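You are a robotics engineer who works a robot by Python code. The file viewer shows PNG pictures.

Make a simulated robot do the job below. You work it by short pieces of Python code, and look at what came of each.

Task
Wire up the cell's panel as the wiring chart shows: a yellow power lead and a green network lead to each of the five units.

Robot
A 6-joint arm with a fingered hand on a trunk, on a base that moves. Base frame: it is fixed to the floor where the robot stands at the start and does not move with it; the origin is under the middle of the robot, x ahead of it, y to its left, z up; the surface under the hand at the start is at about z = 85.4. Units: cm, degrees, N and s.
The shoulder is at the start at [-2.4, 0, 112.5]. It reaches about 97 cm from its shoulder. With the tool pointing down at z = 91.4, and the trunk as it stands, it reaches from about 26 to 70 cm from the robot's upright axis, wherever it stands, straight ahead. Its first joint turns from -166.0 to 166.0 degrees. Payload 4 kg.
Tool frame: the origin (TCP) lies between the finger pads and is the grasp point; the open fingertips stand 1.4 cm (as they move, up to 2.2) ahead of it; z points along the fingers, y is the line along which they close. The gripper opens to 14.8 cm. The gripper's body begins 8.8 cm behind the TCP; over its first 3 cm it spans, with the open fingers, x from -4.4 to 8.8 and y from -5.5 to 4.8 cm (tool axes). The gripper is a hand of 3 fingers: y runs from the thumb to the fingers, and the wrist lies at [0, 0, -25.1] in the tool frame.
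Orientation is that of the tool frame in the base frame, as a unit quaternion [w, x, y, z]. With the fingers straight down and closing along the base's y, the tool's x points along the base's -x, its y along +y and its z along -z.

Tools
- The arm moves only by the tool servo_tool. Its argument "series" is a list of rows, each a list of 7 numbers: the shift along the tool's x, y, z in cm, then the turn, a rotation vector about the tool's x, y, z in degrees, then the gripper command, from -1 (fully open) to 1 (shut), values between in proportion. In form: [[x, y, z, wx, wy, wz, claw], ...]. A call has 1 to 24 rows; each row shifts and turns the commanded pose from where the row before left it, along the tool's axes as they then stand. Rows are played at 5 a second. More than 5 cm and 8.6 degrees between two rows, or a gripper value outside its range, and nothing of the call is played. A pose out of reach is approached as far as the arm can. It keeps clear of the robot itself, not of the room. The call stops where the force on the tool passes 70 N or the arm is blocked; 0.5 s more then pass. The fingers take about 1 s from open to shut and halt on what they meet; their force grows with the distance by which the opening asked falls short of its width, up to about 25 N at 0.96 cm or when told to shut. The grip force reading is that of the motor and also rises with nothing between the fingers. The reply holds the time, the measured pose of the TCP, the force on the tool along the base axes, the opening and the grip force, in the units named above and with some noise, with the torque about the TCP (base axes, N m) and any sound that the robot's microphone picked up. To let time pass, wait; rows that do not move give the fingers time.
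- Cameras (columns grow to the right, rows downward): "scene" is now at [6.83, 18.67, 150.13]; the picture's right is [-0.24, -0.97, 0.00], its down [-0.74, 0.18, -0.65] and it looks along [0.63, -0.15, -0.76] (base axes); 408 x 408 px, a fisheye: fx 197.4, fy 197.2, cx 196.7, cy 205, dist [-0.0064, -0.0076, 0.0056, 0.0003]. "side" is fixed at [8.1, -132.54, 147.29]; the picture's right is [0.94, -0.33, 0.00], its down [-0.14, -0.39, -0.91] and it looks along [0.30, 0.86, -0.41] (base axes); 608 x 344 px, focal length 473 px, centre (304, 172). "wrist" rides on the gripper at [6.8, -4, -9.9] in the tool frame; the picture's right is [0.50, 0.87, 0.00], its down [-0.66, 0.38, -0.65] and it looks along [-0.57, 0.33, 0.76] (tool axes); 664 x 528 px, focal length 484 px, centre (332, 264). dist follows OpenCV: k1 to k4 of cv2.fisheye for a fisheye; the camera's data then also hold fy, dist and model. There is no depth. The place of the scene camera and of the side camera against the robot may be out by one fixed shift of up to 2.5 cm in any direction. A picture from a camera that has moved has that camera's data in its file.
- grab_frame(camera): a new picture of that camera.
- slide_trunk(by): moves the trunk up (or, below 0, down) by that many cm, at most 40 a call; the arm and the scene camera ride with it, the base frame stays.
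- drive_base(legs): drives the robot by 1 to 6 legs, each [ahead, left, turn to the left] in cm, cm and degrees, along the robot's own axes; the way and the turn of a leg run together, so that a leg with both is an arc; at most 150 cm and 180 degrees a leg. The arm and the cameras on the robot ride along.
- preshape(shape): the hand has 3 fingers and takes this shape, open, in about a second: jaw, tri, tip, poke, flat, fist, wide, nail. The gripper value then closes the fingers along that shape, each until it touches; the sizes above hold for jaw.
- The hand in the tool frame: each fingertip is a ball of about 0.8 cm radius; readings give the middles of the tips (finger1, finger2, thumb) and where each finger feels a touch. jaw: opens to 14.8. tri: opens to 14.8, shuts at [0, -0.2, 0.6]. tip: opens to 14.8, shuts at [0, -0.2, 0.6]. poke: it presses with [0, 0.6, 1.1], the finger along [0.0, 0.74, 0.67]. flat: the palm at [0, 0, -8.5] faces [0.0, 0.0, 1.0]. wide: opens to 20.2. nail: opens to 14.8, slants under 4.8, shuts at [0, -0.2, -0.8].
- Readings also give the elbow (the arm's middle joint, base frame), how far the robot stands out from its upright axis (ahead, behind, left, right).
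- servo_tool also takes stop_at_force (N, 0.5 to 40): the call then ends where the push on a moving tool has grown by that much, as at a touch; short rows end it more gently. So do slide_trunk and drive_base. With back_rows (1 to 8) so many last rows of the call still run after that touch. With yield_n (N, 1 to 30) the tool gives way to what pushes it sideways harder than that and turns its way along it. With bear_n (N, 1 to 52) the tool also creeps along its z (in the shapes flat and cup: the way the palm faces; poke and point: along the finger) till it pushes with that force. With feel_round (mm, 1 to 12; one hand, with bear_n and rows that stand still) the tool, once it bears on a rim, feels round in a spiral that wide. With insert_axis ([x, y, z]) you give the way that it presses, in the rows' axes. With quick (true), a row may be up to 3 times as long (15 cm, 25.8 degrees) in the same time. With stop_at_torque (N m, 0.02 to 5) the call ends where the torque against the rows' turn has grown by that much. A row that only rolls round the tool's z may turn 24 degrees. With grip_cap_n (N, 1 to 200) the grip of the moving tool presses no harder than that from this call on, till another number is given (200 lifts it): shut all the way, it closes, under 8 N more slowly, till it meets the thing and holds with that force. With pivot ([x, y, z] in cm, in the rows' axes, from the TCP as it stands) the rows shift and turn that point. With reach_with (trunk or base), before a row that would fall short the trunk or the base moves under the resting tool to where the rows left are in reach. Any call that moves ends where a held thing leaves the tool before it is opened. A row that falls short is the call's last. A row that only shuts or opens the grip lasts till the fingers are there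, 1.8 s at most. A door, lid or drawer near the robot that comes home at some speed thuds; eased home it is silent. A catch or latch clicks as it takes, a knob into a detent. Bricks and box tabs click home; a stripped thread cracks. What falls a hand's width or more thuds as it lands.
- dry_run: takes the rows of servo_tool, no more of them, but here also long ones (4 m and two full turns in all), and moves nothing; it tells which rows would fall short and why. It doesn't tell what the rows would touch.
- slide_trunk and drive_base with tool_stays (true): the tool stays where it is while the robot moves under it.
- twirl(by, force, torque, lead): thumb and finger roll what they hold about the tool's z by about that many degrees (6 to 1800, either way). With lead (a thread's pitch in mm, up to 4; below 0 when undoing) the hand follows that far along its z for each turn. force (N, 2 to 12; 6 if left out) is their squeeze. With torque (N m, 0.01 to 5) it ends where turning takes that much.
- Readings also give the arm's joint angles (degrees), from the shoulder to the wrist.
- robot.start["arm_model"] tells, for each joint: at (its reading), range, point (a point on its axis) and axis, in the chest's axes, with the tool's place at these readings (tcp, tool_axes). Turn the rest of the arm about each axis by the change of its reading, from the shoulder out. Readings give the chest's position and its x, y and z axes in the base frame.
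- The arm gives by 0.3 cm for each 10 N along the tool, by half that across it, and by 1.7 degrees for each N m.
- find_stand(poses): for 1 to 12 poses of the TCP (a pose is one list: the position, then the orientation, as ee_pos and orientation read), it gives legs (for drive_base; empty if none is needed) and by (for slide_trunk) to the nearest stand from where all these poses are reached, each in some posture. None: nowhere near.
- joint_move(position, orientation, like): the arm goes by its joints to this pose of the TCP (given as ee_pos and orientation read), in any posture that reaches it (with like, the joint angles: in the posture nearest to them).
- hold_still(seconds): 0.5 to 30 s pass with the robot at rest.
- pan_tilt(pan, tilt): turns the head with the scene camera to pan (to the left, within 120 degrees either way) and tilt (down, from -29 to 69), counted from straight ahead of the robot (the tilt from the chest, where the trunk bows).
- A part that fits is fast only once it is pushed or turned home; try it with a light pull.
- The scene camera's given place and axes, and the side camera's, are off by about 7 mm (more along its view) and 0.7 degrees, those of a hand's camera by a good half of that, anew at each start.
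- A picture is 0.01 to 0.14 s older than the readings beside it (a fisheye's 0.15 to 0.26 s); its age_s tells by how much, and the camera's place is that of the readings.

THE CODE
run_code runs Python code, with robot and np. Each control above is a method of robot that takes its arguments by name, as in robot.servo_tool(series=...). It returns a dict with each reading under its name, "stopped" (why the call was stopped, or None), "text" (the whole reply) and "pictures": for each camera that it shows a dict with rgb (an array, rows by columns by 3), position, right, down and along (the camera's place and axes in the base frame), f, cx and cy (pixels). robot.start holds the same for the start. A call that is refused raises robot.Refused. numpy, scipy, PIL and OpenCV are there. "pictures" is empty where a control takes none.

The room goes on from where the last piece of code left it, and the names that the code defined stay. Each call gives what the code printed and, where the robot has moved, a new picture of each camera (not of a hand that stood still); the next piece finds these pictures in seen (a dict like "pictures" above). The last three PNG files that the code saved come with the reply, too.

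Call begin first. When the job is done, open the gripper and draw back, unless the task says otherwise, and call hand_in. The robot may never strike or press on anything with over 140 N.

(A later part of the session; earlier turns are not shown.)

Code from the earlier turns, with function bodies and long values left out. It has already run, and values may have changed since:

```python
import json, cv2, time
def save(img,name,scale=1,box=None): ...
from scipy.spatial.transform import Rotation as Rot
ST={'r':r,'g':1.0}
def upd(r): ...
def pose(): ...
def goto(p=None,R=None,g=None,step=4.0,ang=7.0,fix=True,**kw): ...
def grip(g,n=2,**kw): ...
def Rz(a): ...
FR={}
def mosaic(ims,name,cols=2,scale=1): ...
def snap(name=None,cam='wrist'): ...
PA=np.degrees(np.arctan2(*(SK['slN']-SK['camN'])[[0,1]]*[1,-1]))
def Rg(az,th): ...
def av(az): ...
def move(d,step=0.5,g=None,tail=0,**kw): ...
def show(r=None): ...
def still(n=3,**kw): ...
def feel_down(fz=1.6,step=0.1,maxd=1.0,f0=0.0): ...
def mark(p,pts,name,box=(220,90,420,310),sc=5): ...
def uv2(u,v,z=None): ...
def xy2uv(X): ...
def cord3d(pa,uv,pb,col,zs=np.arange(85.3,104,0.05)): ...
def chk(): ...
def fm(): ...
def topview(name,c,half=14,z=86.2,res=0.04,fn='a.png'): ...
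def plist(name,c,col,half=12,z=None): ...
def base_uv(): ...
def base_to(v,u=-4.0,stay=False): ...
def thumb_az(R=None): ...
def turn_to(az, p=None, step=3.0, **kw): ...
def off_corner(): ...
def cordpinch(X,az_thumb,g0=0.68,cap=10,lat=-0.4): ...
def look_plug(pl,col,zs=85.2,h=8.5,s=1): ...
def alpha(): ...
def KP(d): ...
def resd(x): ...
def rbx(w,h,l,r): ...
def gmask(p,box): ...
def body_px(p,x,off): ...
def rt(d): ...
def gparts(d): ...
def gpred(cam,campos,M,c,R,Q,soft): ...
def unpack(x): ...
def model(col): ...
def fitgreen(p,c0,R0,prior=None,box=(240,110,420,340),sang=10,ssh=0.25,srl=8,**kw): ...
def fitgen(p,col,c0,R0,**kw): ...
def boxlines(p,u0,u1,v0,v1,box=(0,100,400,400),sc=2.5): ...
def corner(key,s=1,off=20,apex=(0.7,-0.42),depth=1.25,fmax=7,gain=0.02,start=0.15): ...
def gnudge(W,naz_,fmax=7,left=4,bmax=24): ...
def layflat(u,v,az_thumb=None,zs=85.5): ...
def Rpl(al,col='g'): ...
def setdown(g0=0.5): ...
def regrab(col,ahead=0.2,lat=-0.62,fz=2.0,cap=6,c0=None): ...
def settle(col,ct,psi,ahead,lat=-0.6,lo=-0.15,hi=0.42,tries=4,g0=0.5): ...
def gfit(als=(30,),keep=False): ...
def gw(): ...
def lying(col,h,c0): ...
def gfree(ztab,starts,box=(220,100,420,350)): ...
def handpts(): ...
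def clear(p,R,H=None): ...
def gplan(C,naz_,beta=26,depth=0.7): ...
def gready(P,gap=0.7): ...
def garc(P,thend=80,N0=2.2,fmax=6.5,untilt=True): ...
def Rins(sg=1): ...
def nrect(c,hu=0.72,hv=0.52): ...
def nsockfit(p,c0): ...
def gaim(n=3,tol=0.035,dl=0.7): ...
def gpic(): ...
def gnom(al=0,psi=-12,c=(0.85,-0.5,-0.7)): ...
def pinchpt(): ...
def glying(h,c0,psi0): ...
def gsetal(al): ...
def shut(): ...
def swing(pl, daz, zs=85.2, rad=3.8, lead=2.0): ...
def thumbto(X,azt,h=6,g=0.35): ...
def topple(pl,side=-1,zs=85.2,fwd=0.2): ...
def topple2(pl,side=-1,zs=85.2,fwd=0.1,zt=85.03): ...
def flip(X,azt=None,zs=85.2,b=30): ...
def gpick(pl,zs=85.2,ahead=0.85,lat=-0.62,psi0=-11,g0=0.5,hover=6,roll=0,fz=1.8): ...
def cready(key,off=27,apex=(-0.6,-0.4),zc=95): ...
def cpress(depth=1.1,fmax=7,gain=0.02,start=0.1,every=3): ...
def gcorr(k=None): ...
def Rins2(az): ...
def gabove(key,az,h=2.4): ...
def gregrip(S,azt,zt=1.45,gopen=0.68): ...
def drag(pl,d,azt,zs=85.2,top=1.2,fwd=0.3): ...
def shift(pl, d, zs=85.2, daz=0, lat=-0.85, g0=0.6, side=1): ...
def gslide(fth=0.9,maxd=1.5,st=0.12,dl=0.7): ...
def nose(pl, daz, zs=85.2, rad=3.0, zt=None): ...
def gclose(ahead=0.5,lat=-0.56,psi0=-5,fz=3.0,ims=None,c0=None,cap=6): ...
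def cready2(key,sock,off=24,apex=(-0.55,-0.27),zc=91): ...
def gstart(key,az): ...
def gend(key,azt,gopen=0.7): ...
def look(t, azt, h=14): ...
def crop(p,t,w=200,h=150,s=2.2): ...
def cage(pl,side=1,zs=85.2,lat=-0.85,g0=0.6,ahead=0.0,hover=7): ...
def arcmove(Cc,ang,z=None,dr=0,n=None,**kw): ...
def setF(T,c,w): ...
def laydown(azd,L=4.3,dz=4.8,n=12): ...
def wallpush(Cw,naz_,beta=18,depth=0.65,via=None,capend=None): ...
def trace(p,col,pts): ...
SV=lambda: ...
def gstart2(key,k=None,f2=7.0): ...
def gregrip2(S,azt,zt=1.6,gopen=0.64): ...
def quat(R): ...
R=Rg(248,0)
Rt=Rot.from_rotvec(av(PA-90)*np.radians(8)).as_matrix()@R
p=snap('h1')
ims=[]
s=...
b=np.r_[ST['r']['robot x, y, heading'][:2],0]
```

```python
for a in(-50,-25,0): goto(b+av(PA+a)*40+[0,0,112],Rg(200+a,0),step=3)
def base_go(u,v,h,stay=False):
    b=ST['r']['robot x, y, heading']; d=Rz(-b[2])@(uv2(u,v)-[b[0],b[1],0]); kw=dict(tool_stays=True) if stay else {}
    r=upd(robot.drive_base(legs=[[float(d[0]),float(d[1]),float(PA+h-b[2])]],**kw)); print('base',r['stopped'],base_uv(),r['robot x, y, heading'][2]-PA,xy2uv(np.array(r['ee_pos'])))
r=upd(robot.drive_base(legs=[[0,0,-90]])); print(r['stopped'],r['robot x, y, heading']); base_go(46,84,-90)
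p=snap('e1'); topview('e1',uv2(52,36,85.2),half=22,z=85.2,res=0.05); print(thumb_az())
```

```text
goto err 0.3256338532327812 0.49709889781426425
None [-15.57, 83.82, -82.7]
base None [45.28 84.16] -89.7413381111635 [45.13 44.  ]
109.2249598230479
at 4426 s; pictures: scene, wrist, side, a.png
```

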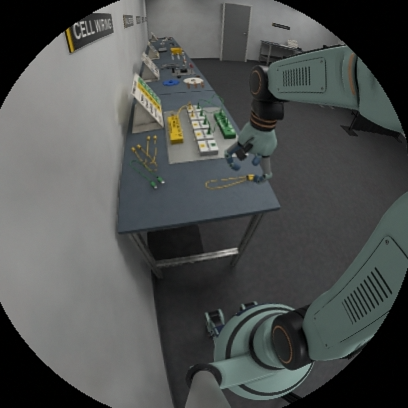

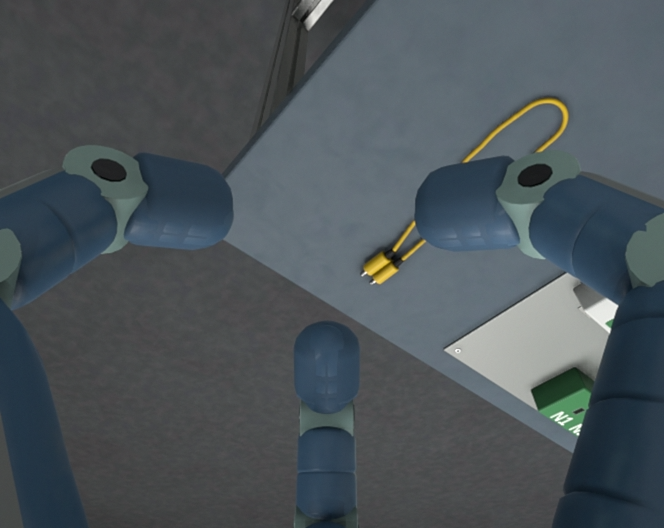

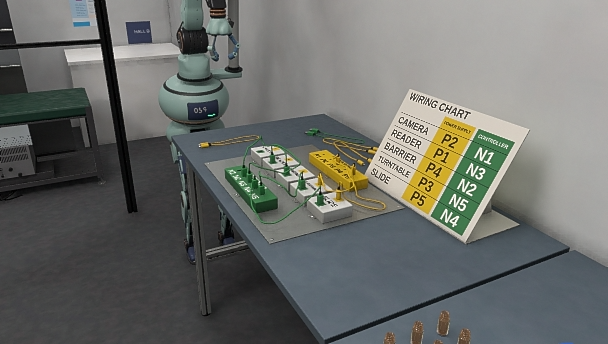

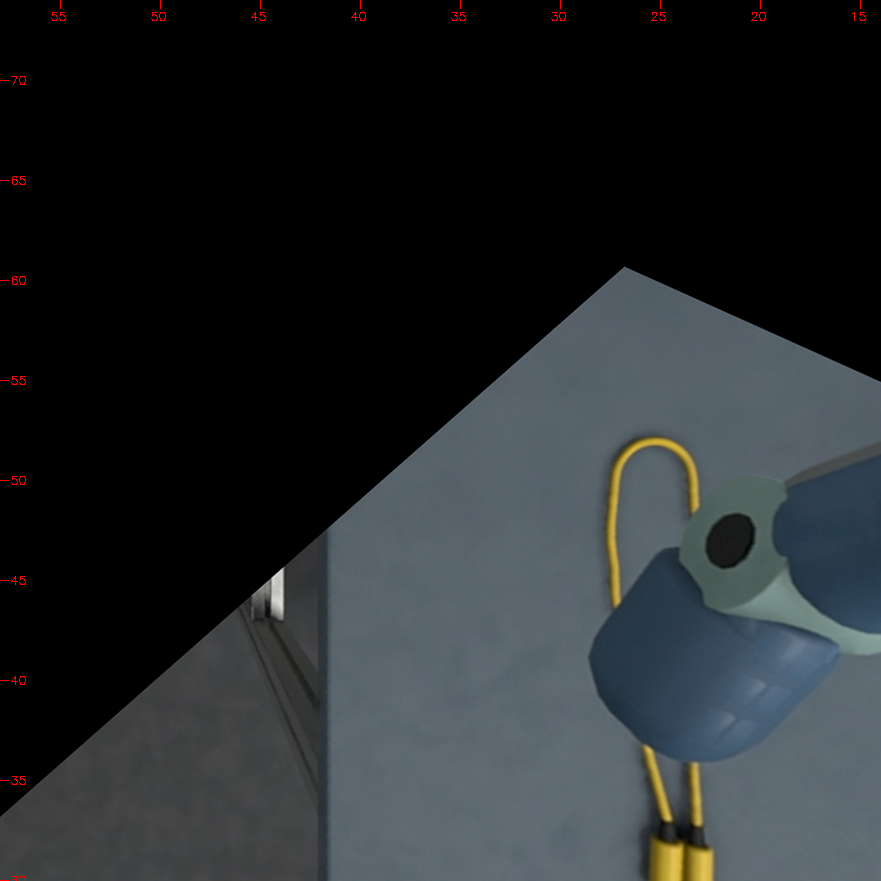

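```python
base_go(50.5,73,-90); base_go(51.3,70.1,-90); print(ST['r']['stands out'])
grip(-0.5,4); p=look(uv2(76,12,85.4),150,h=16); FR['h1']=p; topview('h1',uv2(75,10,85.4),half=16,z=85.45,res=0.03)
```

```text
base None [50.35 72.76] -90.34133811116351 [50.09 32.8 ]
base None [51.92 70.05] -89.54133811116351 [51.35 30.07]
[46.3, 27.6, 34.6, 26.0]
goto err 0.30172749039815444 0.2562438599868496
at 4434 s; pictures: scene, wrist, side, a.png
```

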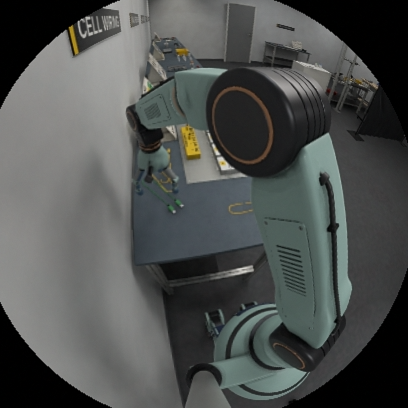

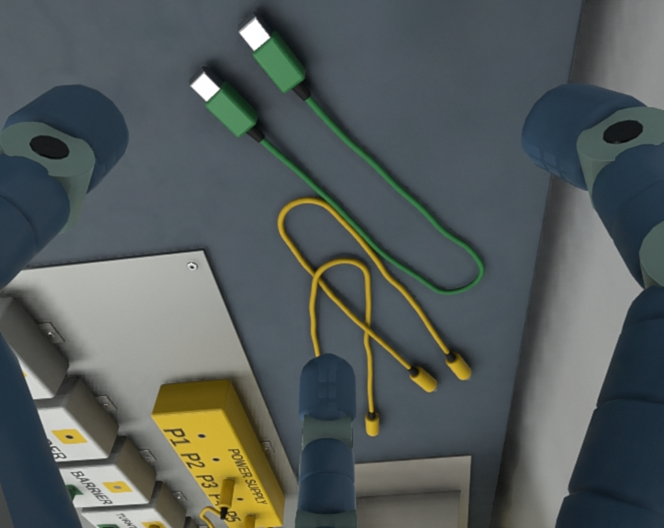

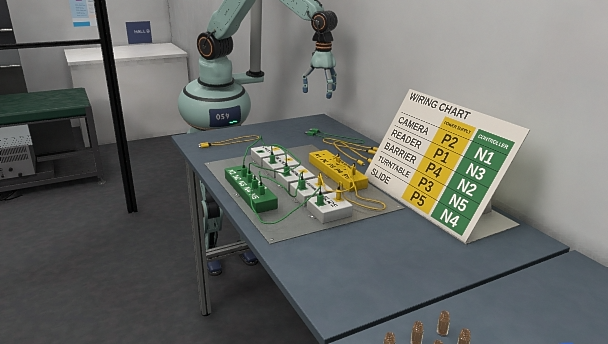

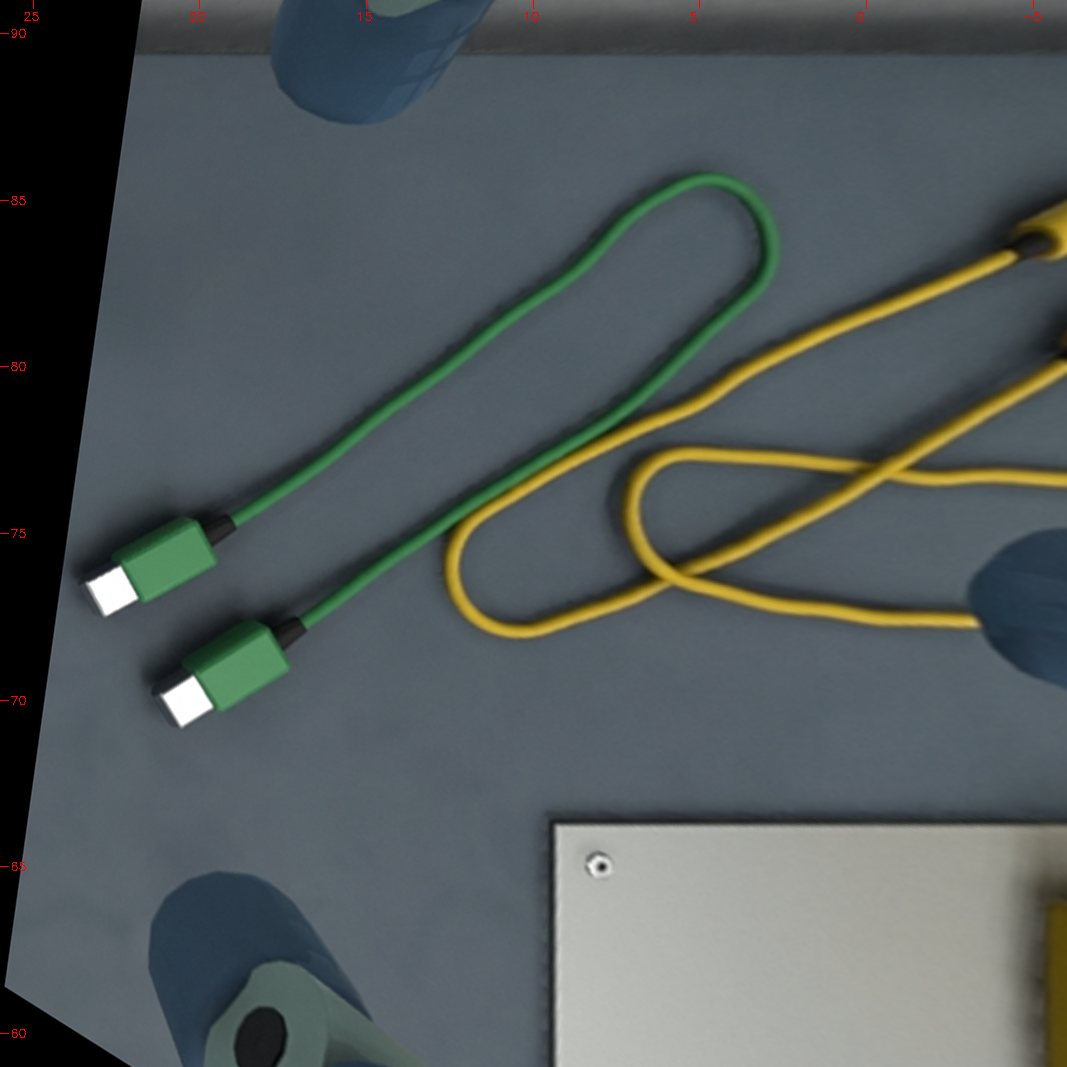

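```python
L=plist('h1',uv2(73,20),'g',half=6); L.sort(key=lambda q:xy2uv(q['c'])[0]); A_,B_=L
goto(uv2(70,18,100),step=2); grip(0.5,4); ims=cage(A_,side=-1,lat=-0.75,g0=0.56,ahead=-0.15)
def tipclose(cap=5):
    move([0,0,0.15],0.15); grip(0.7,2); grip(0.95,5,grip_cap_n=cap); show(); move([0,0,0.7],0.35,tail=2); chk(); return mark(snap(),[],None,(160,60,460,360),1.6)
def tipdown():
    move([0,0,-0.5],0.25,stop_at_force=2.5); ok,f=feel_down(0.9,0.12,0.9); move([0,0,0.12],0.12); grip(0.75,2); grip(0.55,3); move([0,0,8],1.0,tail=2)
try:
    if abs(pose()[0][2]-86.5)<0.45: ims.append(tipclose())
finally: mosaic(ims,'a.png',3)
```

```text
plug [74.33 21.1 ] az 124.8 2.62 1.77
  plug [71.19 18.96] az 127.9 2.61 1.91
goto err 0.36533753008656494 0.16206011061636078
4450.4 ee [67.39, 27.86, 88.75] F [0.1, 0.3, 0.4] w 3.27 gf 0.1 tips [[2.12, 1.2, 0.53], [-2.11, 1.17, 0.58], [0.02, -2.42, 0.52]] touch None
touch True -0.13000000000000966 [None, [-1.93, 1.2, 1.47], [0.1, -2.52, 1.55]]
4459.4 ee [67.16, 27.9, 86.47] F [0.05, -0.07, 0.19] w 2.23 gf 3.6 tips [[1.42, 0.86, 0.4], [-1.48, 0.77, 0.54], [0.01, -1.79, 0.56]] touch [[1.36, 0.29, 0.43], [-1.18, 0.42, 0.5], [-0.07, -1.19, 0.61]]
at 4461 s; pictures: scene, wrist, side, a.png
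```

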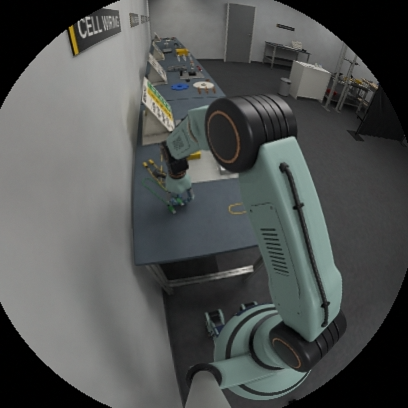

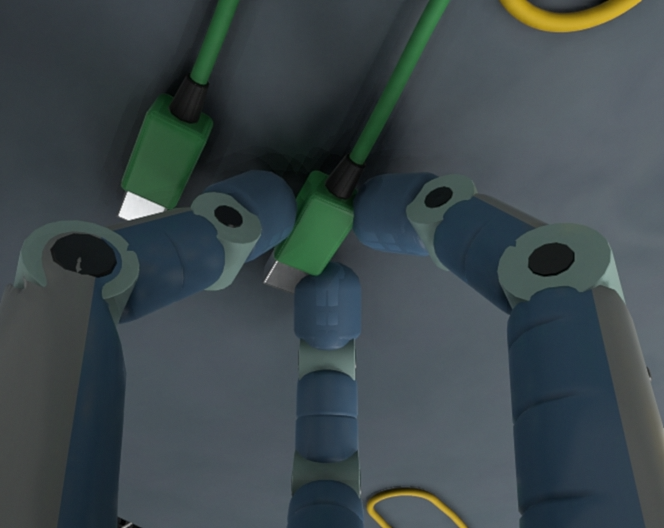

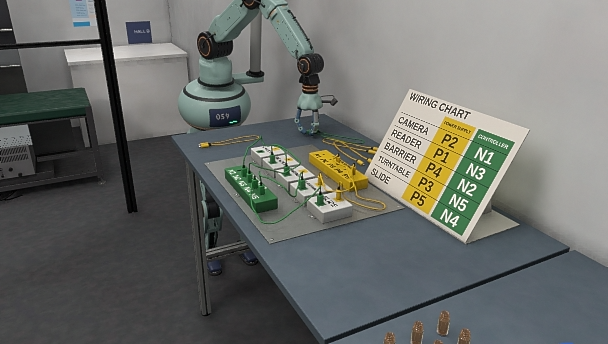

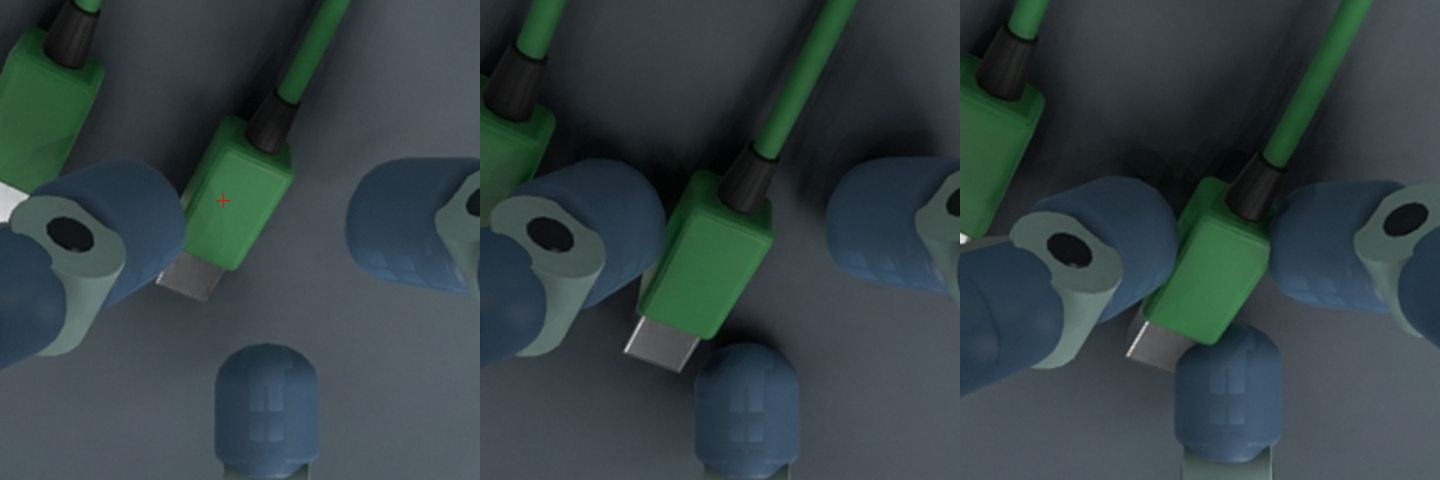

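```python
z=pose()[0][2]; a0=thumb_az()
for (u,v),da in [((67,23),15),((60,21),50),((49,15),68)]:
    r=goto(uv2(u,v,z),Rg(a0+da,0),step=0.9,ang=4,stop_at_force=2.5); chk()
i0=snap()['rgb']; tipdown(); grip(-0.2,4); p=look(uv2(64,15,85.4),150,h=22); FR['h1']=p; topview('h1',uv2(64,14,85.4),half=22,z=85.45,res=0.045); save(p['rgb'],'b.png'); L=plist('h1',uv2(62,18),'g',half=17)
```

```text
plug [48.87 15.43] az -152.0 2.6 2.05
at 4487 s; pictures: scene, wrist, side, a.png, b.png
```

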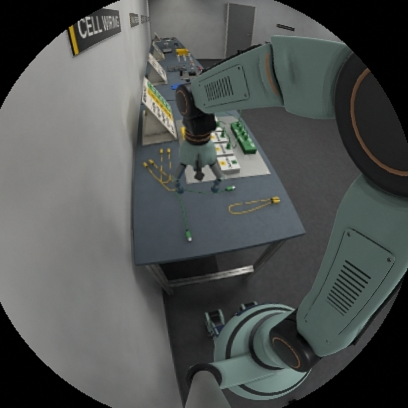

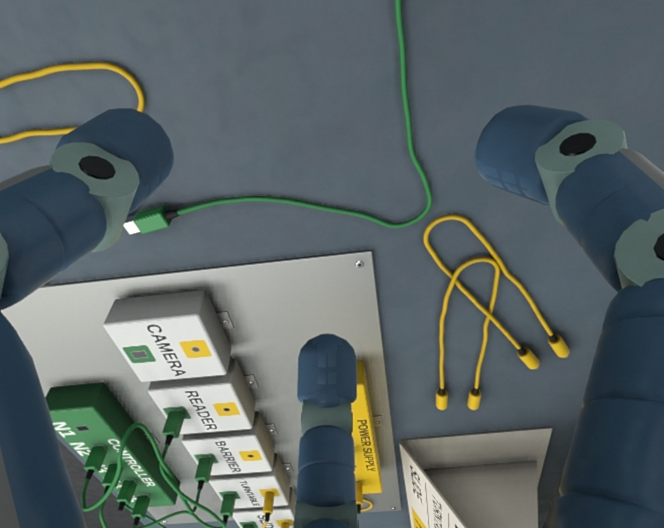

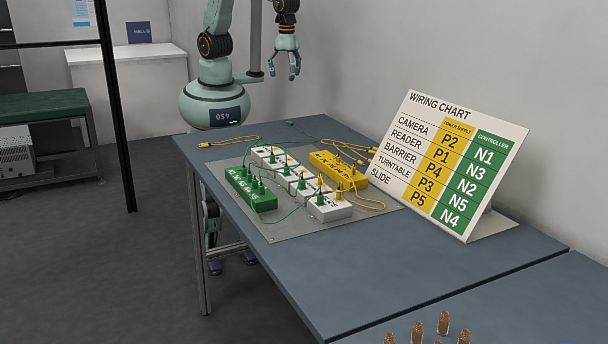

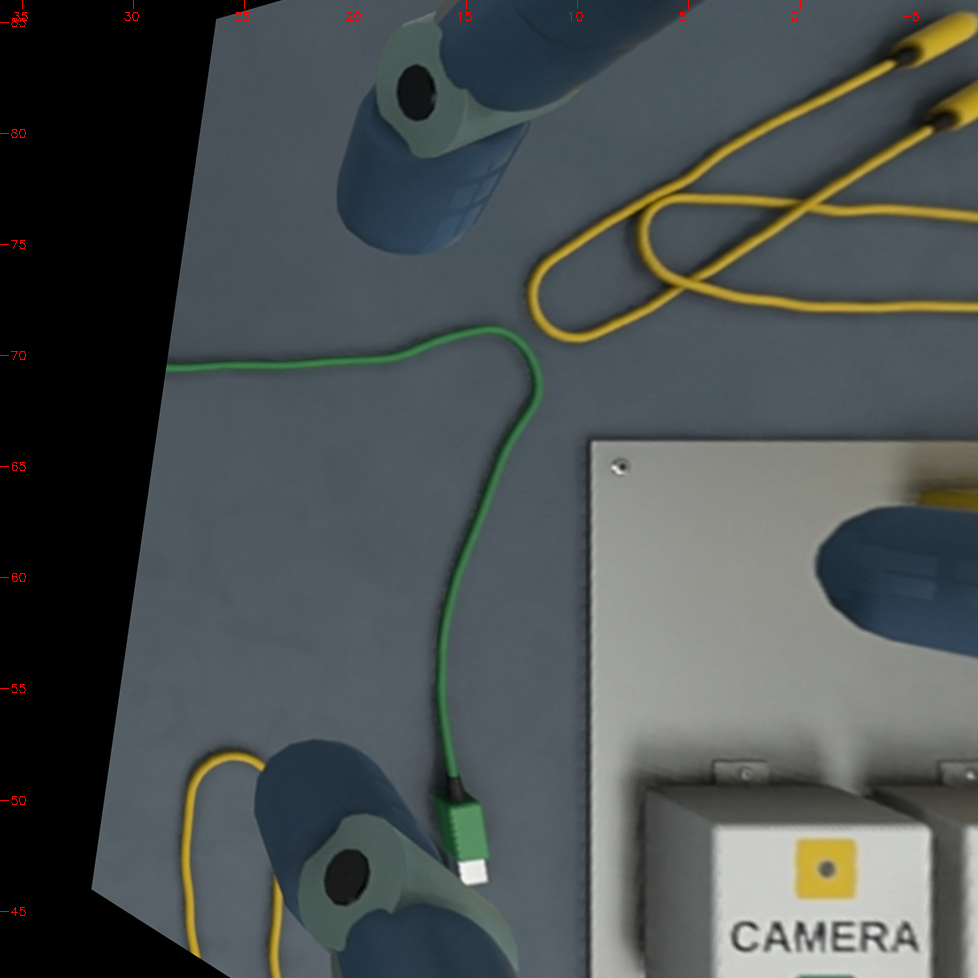

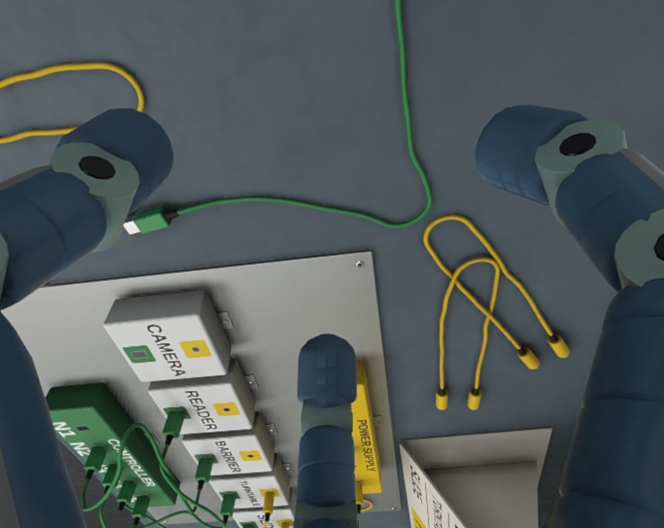

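```python
def tuck():
    b=ST['r']['robot x, y, heading']; p0=pose()[0]
    if p0[2]<104: move([0,0,106-p0[2]],2)
    turn_to(b[2]+195,np.r_[b[:2],0]+av(b[2])*40+[0,0,112])
def to_front(v):
    tuck(); base_go(47,84,-90); base_go(-5,85,-90); r=upd(robot.drive_base(legs=[[0,0,90]])); print(r['stopped']); base_go(-6.5,60,0); base_go(-5,v+8,0); base_to(v)
def to_side():
    tuck(); base_to(85,u=-5); r=upd(robot.drive_base(legs=[[0,0,-90]])); print(r['stopped']); base_go(46,84,-90); base_go(50.5,73,-90); base_go(51.3,70.1,-90)
to_front(5); p=look(uv2(48.5,15,85.8),270,h=12); G5=plist('x',uv2(48.5,15),'g',half=6); save(p['rgb'],'a.png')
```

```text
base None [46.77 84.24] -90.4413381111635 [46.82 43.97]
base None [-5.75 84.69] -89.54133811116351 [-5.34 44.21]
None
base None [-6.98 59.95] -0.24133811116350223 [33.78 60.37]
base None [-4.93 13.85] -0.24133811116350223 [35.9  14.07]
base None [-3.65  4.7 ] 7.7 [35.82, 10.05, 111.71]
  plug [49.21 15.18] az -162.5 2.75 1.66
at 4512 s; pictures: scene, wrist, side, a.png
```

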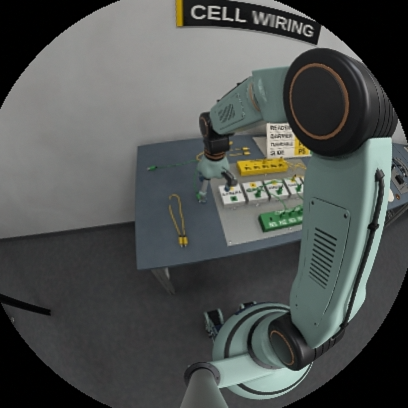

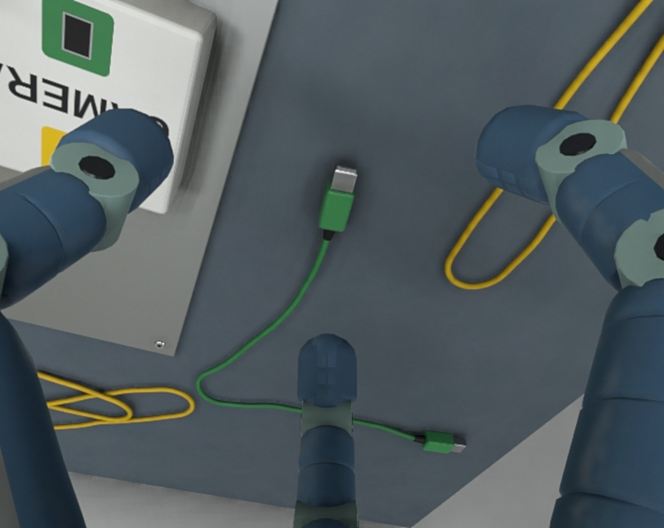

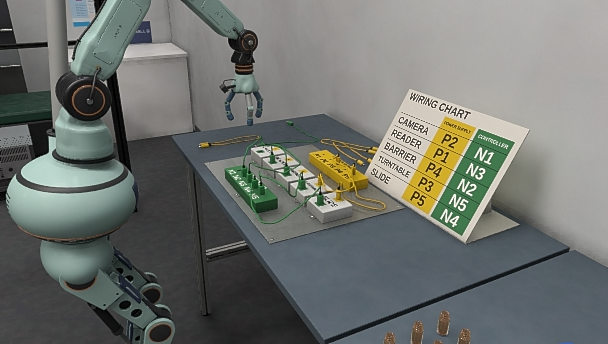

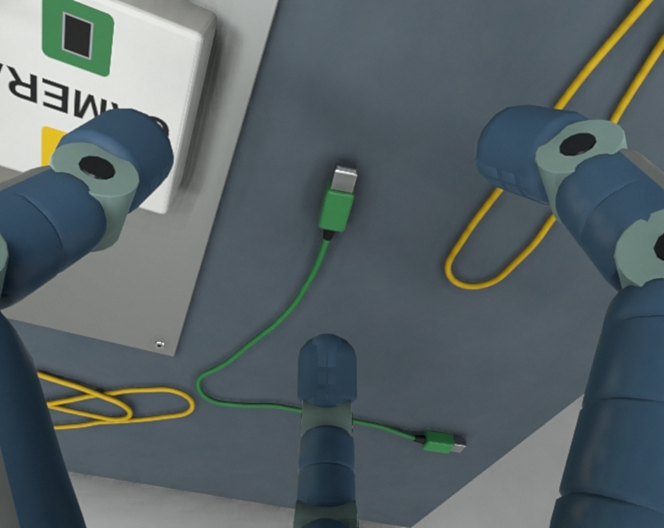

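```python
X=uv2(36.75,-9.85,96.9); move([0,0,6],1.5); grip(0.55,4); turn_to(PA+42+90,X+[0,0,8]); ims=cordpinch(X,PA+42+90,g0=0.6); ims.append(SV()); mosaic(ims,'a.png',3)
pc=snap(); pa=FR['v1']
for uv in trace(pa,'g',[(338,170),(341,192),(346,215)]):
    print(np.round(uv),[(np.round(xy2uv(np.array(X)),1).tolist(),X[2],float(l),np.round(pose()[1].T@(np.array(X)-pose()[0]),2)) for X,l in cord3d(pa,uv,pc,'g',zs=np.arange(95,99,0.05))])
```

```text
4526.9 ee [37.86, -5.11, 97.48] F [-0.42, 0.44, -0.11] w 2.85 gf 0.1 tips [[1.83, 1.07, 0.64], [-1.89, 1.13, 0.58], [0.01, -2.15, 0.54]] touch None
[337. 170.] [([36.7, -10.1], 95.15, 0.3, array([-0.13, -0.09,  2.33])), ([36.4, -10.3], 95.8, 0.0, array([-0.5 , -0.15,  1.68])), ([35.7, -10.8], 97.23, 2.3, array([-1.3 , -0.28,  0.25]))]
[340. 192.] [([36.7, -9.9], 96.87, 2.25, array([ 0.06, -0.21,  0.61])), ([35.8, -10.5], 98.67, 0.15, array([-1.08, -0.37, -1.19]))]
[346. 215.] [([38.0, -8.8], 96.35, 2.7, array([ 1.75, -0.2 ,  1.13])), ([37.0, -9.5], 98.05, 0.1, array([ 0.56, -0.36, -0.57])), ([36.8, -9.6], 98.45, 0.3, array([ 0.29, -0.39, -0.97]))]
at 4527 s; pictures: scene, wrist, side, a.png
```

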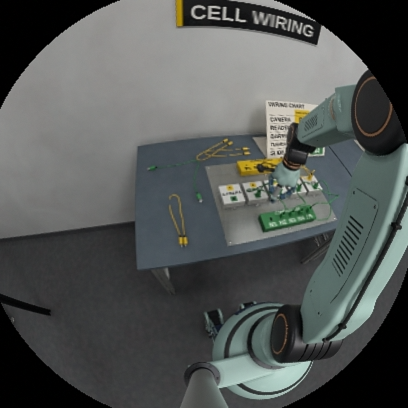

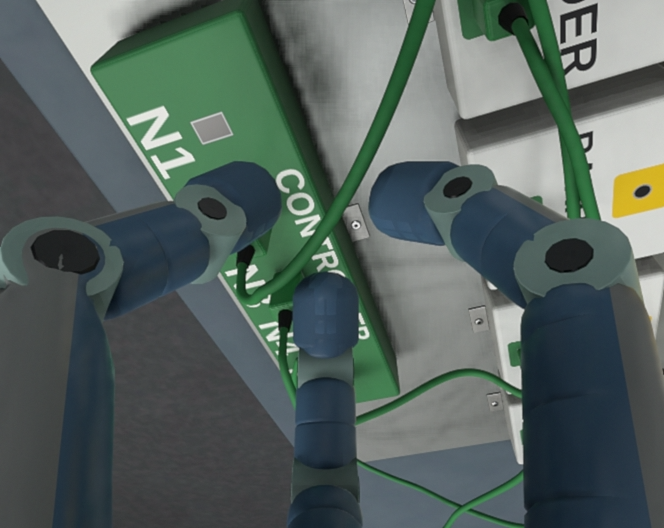

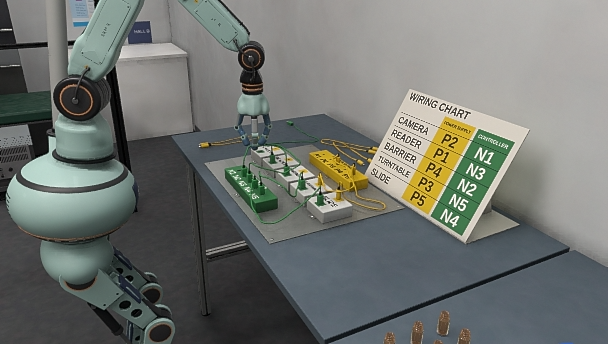

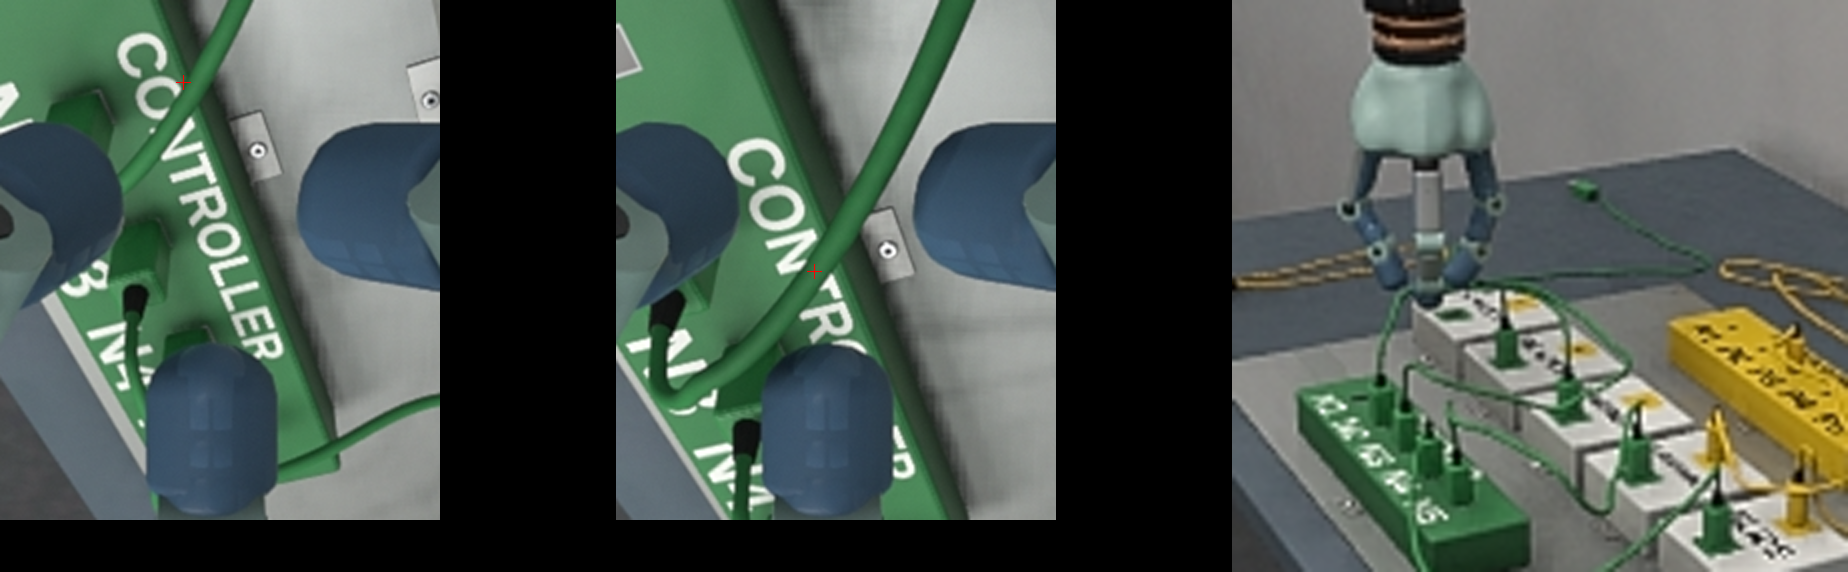

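```python
grip(1.0,5,grip_cap_n=6); ims=[]; a0=thumb_az()
for t,da in [((37.5,-14,96.5),-15),((38,-17,93.5),-30),((38.4,-17.5,90.3),-35)]:
    r=goto(uv2(*t),Rg(a0+da,0),step=0.5,ang=3,stop_at_force=2.0); still(2); print(np.round(fm(),1)); ims.append(SV())
    if r['stopped']: break
ims.append(snap()['rgb']); still(4); grip(0.8,2); grip(0.62,4); move([0,0,5],0.6,tail=1,stop_at_force=2); move([0,0,9],1.2,tail=3,stop_at_force=2); ims.append(SV()); grip(0.0,4); p=look(uv2(39,-8,92),270,h=13); ims.append(p['rgb']); mosaic(ims,'a.png',3)
```

```text
[ 0.4  0.2 -0.1]
[-0.   0.3  0. ]
[-1.3  0.7  1. ]
STOPPED: stopped in row 4: the force on the tool changed by as much as was asked; the commanded pose now lies on the row's line, as far along as the tool got
at 4553 s; pictures: scene, wrist, side, a.png
```

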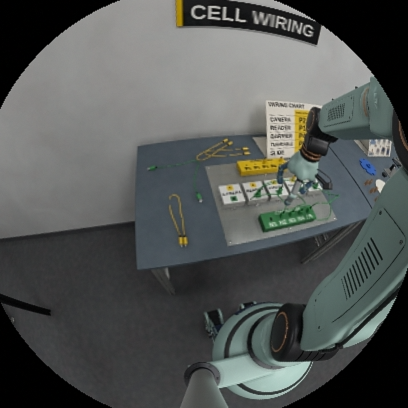

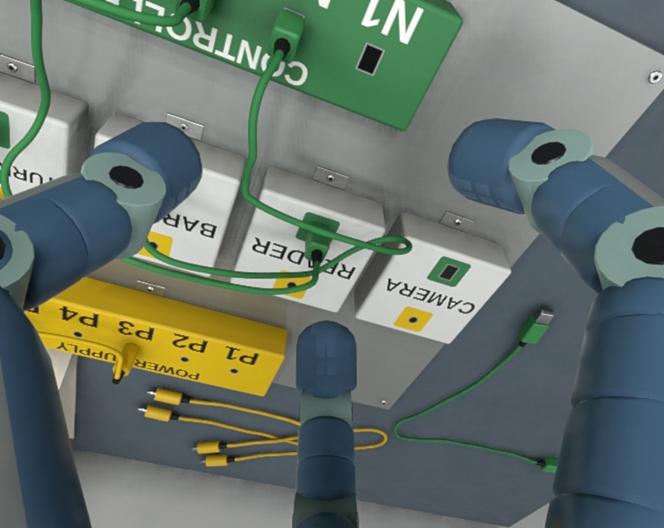

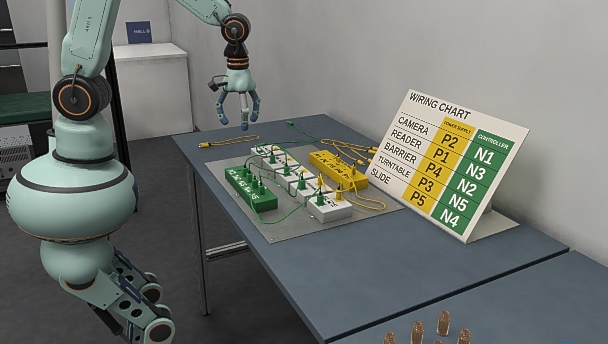

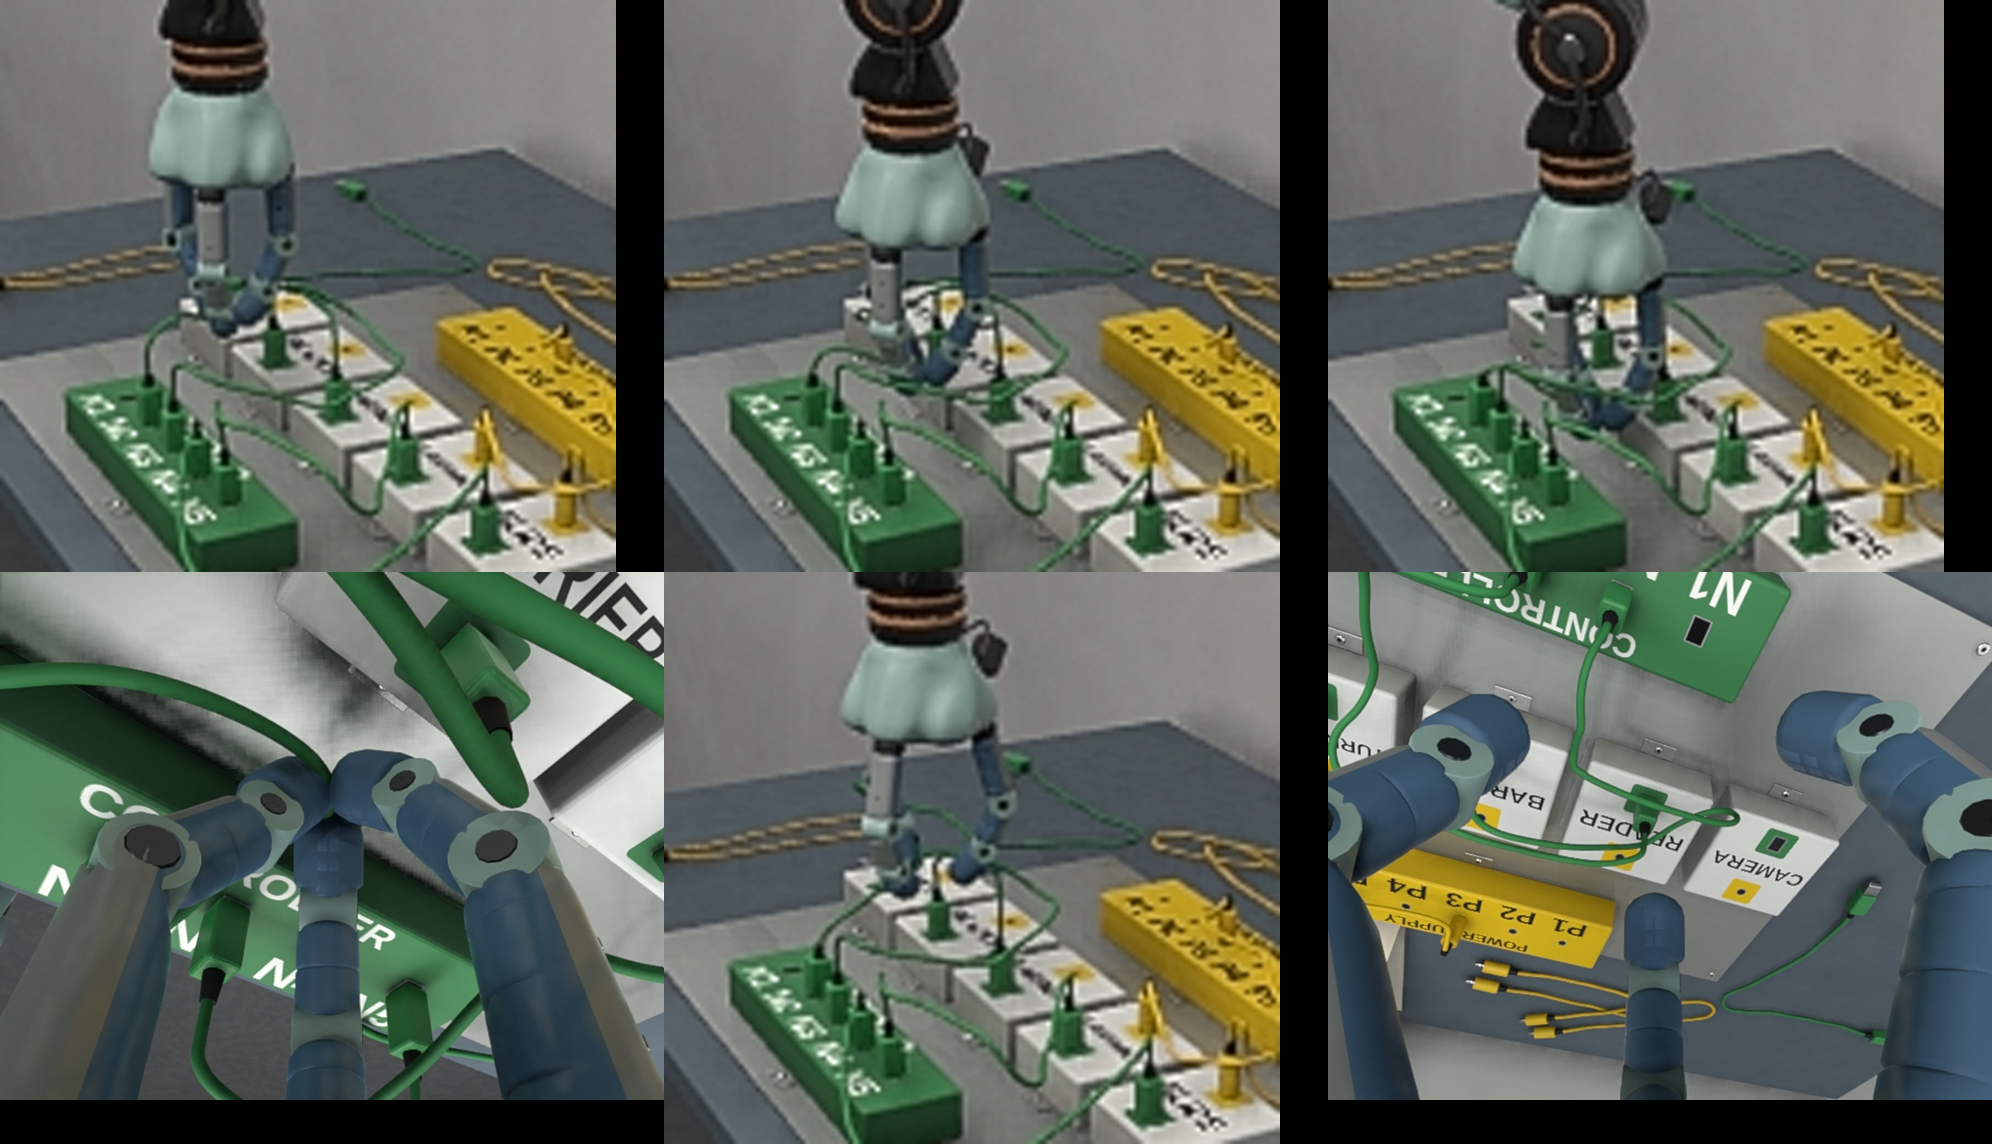

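```python
goto(uv2(45,10,103),step=2); grip(0.55,4); q=look_plug(G5[0],'g',85.2); gpick(q,ahead=0.48,lat=-0.56,psi0=-5,g0=0.54,fz=3.0)
im=cready2('L','camN',apex=(-0.58,-0.2),off=26,zc=92); mosaic([im,snap()['rgb']],'a.png',2); show()
```

```text
plug [49.13 15.3 ] az -161.5 2.7 1.76 moved [-0.09  0.1 ]
goto err 0.3306182997302524 0.25453632543111665
touch at 84.85 [[1.67, 0.97, 0.0], [-1.79, 1.04, -0.01], [-0.01, -2.45, 0.07]]
lying c [ 0.57 -0.46 -0.36] psi -2.9 k 1.036 rms 0.11 roll 0
lying c [ 0.51 -0.6  -0.36] psi -2.8 k 1.036 rms 0.11 roll 0
4580.8 ee [46.98, 22.41, 84.85] F [0.18, -0.24, 2.31] w 1.76 gf 6.3 tips [[1.27, 0.8, -0.97], [-0.79, 0.6, -0.99], [0.01, -1.9, -0.94]] touch [[1.12, 0.02, -0.63], [-0.62, 0.11, -0.95], [0.11, -1.4, -0.66]]
4582.5 ee [46.95, 22.44, 85.48] F [0.0, -0.26, 0.09] w 1.39 gf 5.5 tips [[1.04, 0.72, -0.99], [-0.7, 0.64, -0.91], [0.01, -1.79, -0.77]] touch [[0.89, 0.21, -0.71], [-0.5, 0.14, -0.74], [0.1, -1.18, -0.83]]
alpha 3 psi -8 yaw -7.9 rms 0.09 T [ 3.54 -0.99 -0.64] c [ 1.14 -0.65 -0.78] w [0.14 0.99 0.03]
goto err 0.38762618915860114 0.43173857613082767
4589.5 ee [40.05, 12.61, 89.51] F [0.5, 0.0, 0.1] w 1.36 gf 4.6 tips [[1.14, 0.81, -0.95], [-0.7, 0.64, -0.91], [0.01, -1.79, -0.77]] touch [[0.94, 0.26, -0.72], [-0.5, 0.13, -0.8], [0.07, -1.12, -0.86]]
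at 4589 s; pictures: scene, wrist, side, pick.png, a.png
```

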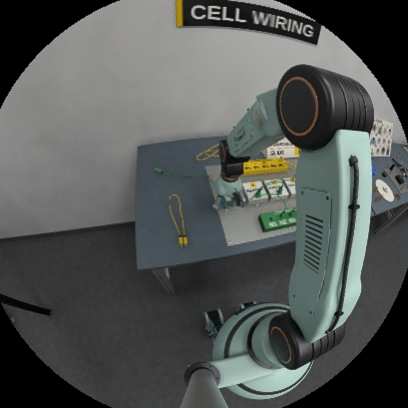

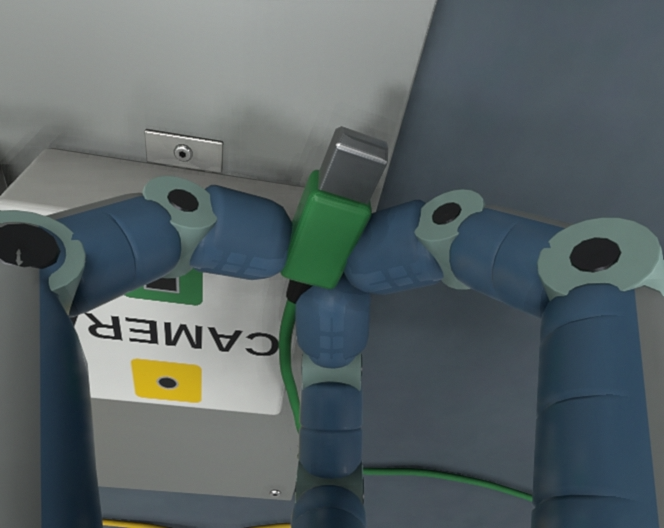

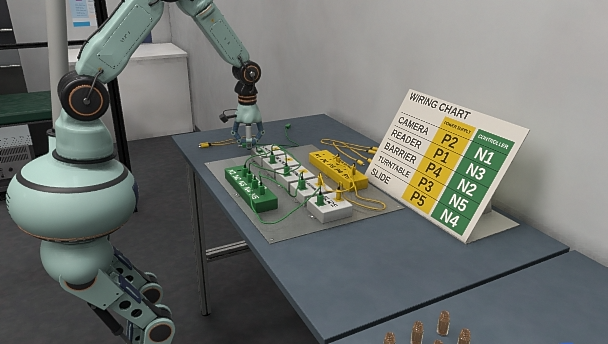

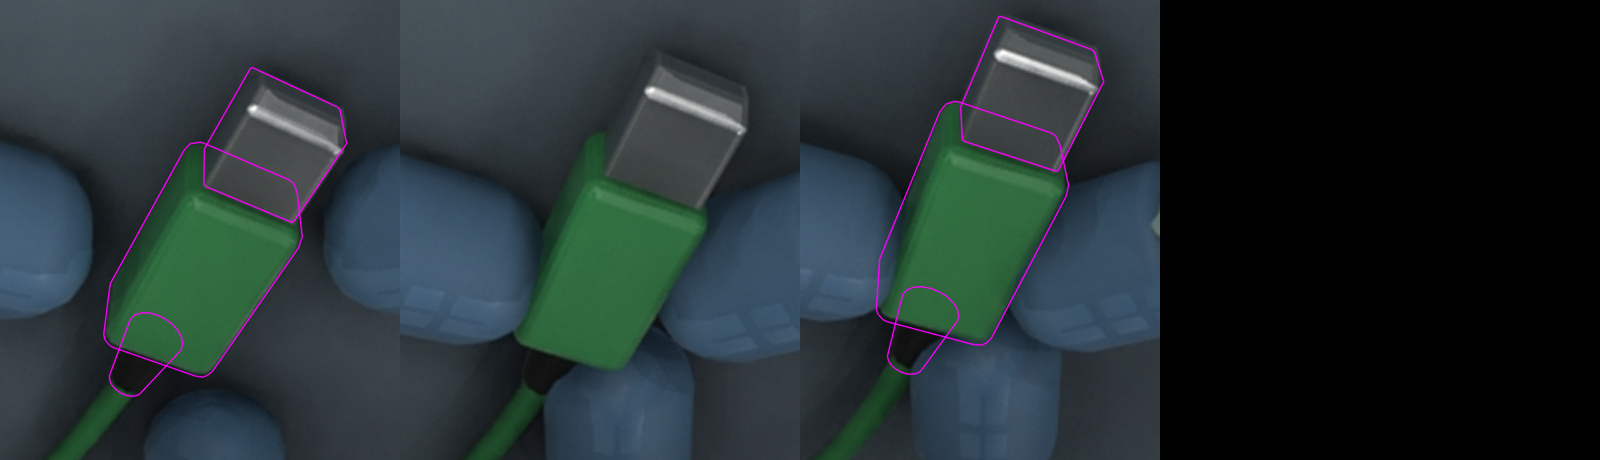

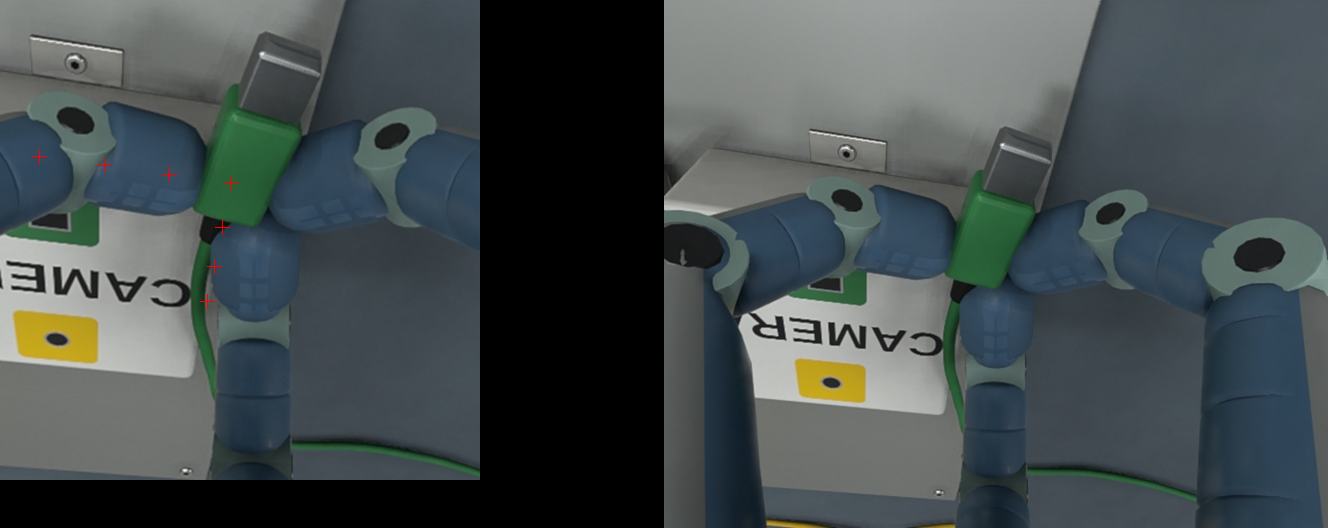

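```python
im=cready2('L',None,apex=(-0.48,0.08),off=24,zc=90); ims=cpress(0.98,gain=0.01,fmax=8); mosaic(ims,'a.png',5); off_corner(); goto(uv2(48,12,93.5),step=1); ims.append(gfit((18,30))); mosaic(ims,'a.png',5); show()
```

```text
-0.09:[-0.2  0.1  0.5] -0.14:[-0.4  0.5 -1.5] -0.20:[-0.9  0.4 -4. ] -0.25:[-2.1  0.7 -6.5] -0.24:[-1.5  0.2 -7.3] -0.26:[-1.3  0.1 -9.7]
[-0.31  0.03 -0.26]
4600.9 ee [40.36, 12.44, 88.5] F [1.32, -0.24, 9.69] w 1.4 gf 4.5 tips [[1.02, 0.75, -0.89], [-0.53, 0.57, -1.12], [0.01, -1.79, -0.77]] touch [[0.83, 0.07, -0.43], [-0.83, 0.18, -0.49], [0.02, -1.29, -0.8]]
alpha 6 psi -10 yaw -10.3 rms 0.12 T [ 3.4  -1.05 -0.26] c [ 1.02 -0.61 -0.5 ] w [0.18 0.98 0.01]
4605.9 ee [45.8, 18.33, 93.45] F [0.0, -0.7, -0.3] w 1.31 gf 5.2 tips [[1.02, 0.75, -0.89], [-0.59, 0.6, -1.03], [0.01, -1.79, -0.77]] touch [[0.87, 0.08, -0.74], [-0.53, 0.09, -0.88], [0.05, -1.28, -0.88]]
at 4606 s; pictures: scene, wrist, side, a.png
```

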